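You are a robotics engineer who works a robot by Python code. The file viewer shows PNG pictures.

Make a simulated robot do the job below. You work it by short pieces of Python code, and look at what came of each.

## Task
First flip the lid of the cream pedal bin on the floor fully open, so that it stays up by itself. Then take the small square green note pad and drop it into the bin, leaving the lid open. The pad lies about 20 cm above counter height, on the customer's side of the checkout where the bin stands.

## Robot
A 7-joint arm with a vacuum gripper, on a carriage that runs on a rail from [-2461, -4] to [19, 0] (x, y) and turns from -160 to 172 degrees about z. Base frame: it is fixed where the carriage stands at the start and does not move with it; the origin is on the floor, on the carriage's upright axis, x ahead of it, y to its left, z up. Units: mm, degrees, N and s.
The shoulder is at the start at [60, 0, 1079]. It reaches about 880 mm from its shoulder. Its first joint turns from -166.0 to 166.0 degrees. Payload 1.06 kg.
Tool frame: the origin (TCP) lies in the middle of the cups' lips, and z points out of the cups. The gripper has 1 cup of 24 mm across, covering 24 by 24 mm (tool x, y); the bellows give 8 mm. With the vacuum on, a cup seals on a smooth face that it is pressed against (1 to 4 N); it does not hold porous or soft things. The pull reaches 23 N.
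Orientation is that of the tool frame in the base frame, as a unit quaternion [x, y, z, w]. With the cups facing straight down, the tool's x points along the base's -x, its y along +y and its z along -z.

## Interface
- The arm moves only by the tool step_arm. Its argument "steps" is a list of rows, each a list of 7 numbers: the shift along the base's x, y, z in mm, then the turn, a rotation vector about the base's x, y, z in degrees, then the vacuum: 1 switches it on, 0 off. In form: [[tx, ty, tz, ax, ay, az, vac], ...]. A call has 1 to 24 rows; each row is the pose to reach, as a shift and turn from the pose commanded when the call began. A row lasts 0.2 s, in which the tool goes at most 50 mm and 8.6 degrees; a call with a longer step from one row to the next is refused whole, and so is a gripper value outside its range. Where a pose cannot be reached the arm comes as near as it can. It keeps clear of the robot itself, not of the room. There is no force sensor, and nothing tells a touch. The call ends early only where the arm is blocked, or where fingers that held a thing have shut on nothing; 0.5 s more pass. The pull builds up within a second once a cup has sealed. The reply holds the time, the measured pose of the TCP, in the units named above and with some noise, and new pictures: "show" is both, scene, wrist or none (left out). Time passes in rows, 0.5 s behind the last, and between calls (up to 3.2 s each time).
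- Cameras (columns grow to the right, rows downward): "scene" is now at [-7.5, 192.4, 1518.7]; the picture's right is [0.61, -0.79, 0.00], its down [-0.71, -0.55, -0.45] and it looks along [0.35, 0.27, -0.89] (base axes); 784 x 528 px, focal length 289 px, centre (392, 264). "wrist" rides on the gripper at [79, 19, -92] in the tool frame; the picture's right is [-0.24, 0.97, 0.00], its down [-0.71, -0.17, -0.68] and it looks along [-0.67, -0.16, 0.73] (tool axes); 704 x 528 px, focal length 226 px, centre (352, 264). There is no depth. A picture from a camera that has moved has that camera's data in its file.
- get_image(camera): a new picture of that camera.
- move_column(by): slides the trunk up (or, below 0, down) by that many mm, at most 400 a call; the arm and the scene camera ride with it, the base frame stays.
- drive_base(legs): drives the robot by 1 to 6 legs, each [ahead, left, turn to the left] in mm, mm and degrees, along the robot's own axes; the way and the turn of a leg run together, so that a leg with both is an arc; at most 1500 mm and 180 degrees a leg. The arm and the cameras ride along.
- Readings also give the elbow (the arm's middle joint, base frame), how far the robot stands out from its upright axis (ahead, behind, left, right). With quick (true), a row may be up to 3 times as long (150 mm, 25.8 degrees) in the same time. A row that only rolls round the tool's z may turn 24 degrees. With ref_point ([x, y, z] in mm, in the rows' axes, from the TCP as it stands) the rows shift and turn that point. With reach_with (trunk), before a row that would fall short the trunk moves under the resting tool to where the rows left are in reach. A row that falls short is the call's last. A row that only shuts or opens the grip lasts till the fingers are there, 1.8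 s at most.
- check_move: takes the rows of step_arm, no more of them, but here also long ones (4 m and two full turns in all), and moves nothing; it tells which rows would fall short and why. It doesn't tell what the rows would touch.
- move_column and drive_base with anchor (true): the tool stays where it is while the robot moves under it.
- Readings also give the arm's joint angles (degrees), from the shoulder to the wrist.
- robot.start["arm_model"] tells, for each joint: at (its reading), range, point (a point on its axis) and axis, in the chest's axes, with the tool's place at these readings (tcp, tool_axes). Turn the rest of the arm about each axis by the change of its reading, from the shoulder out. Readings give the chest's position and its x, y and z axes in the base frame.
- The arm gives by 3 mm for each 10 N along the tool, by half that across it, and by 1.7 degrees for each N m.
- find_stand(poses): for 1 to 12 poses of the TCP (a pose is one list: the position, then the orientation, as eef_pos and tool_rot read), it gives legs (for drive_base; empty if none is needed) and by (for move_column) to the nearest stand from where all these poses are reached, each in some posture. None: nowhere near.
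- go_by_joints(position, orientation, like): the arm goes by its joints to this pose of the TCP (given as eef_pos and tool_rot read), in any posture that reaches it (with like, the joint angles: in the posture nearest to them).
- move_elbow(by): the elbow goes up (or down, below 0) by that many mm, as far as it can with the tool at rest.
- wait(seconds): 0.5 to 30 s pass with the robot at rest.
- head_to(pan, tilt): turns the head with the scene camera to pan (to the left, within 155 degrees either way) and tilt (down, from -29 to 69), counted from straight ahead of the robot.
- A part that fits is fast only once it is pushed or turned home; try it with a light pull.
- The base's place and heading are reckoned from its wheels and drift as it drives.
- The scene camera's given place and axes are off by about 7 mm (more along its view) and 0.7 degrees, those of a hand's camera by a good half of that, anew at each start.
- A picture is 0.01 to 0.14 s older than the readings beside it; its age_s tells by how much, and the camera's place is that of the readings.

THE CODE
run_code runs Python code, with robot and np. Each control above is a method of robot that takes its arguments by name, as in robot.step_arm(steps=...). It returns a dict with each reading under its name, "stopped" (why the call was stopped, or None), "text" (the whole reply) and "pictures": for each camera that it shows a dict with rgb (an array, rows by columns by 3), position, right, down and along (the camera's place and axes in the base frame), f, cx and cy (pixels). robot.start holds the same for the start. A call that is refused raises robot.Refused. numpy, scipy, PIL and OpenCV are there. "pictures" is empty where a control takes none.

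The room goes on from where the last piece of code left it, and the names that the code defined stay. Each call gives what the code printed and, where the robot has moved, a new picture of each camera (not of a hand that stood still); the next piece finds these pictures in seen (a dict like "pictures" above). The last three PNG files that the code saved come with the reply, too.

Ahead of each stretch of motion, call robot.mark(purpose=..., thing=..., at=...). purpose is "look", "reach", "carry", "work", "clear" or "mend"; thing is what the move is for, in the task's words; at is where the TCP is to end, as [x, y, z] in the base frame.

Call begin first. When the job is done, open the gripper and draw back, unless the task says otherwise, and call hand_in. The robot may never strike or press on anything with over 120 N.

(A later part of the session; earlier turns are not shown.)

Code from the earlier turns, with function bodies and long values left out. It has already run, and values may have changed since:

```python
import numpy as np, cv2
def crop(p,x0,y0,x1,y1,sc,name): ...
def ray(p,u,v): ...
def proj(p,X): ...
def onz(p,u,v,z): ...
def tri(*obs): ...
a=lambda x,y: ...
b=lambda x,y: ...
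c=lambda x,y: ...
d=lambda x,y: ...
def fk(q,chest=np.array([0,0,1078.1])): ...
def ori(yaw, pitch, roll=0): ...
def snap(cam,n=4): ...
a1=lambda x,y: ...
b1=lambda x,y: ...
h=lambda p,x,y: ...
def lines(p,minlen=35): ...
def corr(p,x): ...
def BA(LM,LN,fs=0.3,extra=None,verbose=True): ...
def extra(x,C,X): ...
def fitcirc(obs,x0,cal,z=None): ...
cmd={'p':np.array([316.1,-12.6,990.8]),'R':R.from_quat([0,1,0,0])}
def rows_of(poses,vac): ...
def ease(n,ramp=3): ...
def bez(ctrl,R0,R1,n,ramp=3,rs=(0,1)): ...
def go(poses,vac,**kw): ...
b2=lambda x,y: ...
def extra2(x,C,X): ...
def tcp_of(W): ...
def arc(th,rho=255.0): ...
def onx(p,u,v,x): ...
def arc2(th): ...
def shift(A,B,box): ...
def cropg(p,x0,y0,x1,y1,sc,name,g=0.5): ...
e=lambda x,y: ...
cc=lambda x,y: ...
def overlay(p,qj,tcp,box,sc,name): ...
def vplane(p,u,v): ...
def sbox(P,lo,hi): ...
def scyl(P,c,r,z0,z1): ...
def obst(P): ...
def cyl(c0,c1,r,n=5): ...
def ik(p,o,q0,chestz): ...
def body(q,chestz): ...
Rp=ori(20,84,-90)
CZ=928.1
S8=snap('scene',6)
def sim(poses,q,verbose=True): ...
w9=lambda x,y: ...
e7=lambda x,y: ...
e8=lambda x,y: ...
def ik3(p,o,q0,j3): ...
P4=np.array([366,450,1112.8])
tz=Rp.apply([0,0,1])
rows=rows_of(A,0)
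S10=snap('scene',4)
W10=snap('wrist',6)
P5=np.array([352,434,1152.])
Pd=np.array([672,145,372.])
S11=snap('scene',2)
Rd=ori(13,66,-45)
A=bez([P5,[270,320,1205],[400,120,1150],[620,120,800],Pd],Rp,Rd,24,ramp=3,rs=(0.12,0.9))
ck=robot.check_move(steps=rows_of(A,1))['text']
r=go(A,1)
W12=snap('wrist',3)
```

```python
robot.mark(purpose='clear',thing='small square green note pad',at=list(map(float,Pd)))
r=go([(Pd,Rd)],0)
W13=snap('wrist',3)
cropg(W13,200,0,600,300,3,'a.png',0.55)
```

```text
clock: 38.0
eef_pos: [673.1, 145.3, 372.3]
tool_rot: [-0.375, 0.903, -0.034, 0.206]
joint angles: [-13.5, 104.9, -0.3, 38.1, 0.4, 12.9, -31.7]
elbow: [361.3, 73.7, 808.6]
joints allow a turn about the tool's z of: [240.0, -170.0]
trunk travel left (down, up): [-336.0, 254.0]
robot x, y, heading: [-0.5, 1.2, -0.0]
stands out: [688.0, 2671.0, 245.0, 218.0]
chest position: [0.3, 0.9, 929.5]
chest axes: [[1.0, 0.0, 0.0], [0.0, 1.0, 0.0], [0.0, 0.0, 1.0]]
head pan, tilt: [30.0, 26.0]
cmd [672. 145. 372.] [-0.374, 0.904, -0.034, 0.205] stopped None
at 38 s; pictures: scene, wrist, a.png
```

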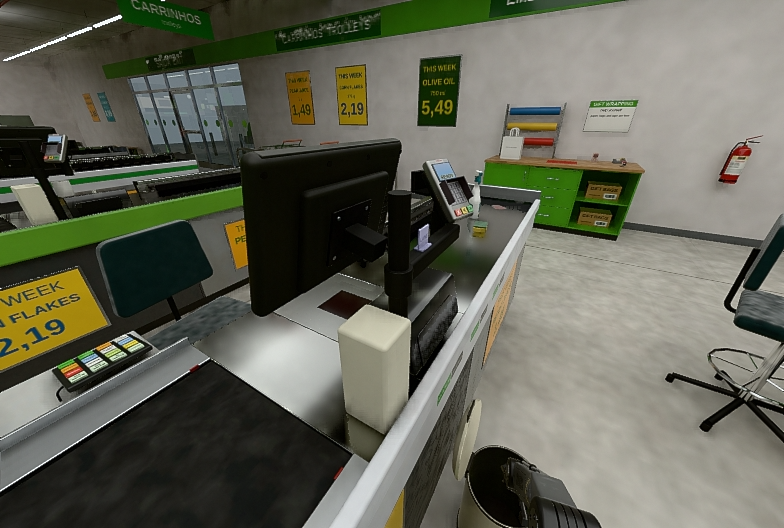

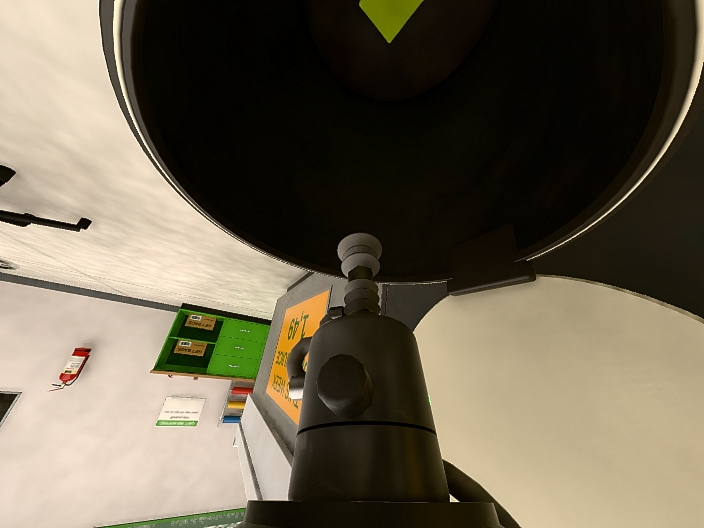

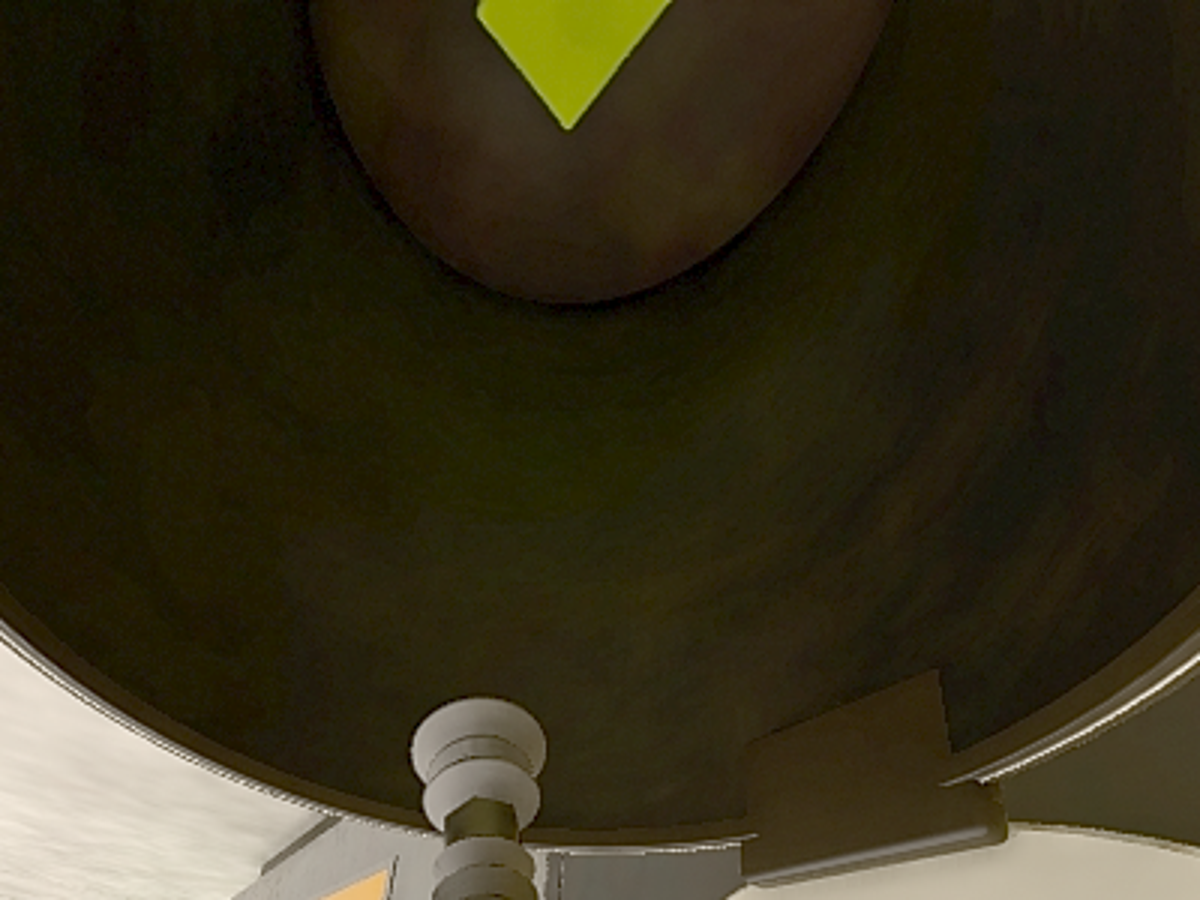

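```python
Pe=np.array([590,45,610.])
A=bez([Pd,[645,125,490],Pe],Rd,ori(13,72,-45),9,ramp=3)
ck=robot.check_move(steps=rows_of(A,0))['text'];print(ck);assert 'every row is in reach' in ck
robot.mark(purpose='clear',thing='cream pedal bin',at=list(map(float,Pe)))
r=go(A,0)
S14=snap('scene',4)
print('lid',shift(S8,S14,(450,395,488,450)),'pillar',shift(S8,S14,(330,335,420,440)),'monitor',shift(S8,S14,(235,135,470,295)))
```

```text
every row is in reach
clock: 40.2
eef_pos: [590.8, 45.5, 609.9]
tool_rot: [-0.377, 0.913, -0.024, 0.156]
joint angles: [0.6, 53.7, 5.3, 101.0, -5.1, 7.5, -38.1]
elbow: [347.7, -0.6, 1097.6]
joints allow a turn about the tool's z of: [270.0, -190.0]
trunk travel left (down, up): [-336.0, 254.0]
robot x, y, heading: [-0.5, 1.2, -0.0]
stands out: [612.0, 2671.0, 245.0, 219.0]
chest position: [0.3, 1.0, 929.5]
chest axes: [[1.0, 0.0, 0.0001], [0.0, 1.0, -0.0001], [-0.0001, 0.0001, 1.0]]
head pan, tilt: [30.0, 26.0]
cmd [590.  45. 610.] [-0.378, 0.913, -0.026, 0.154] stopped None
lid ([0.02, -0.03], 0.997) pillar ([0.06, -0.05], 0.999) monitor ([0.06, -0.08], 0.997)
at 40 s; pictures: scene, wrist
```

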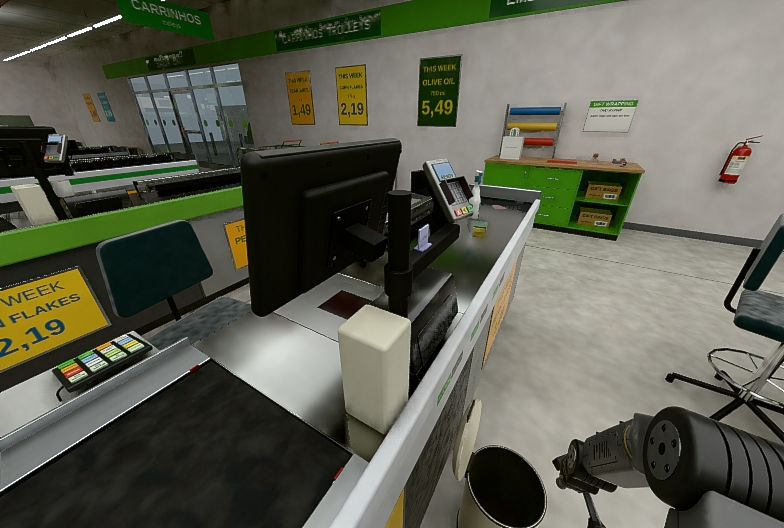

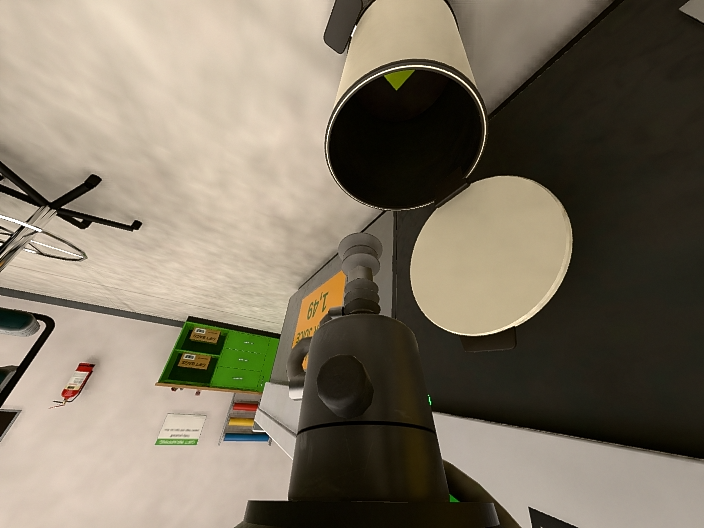

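Request:
hand_in()

```text
Handed in.
```

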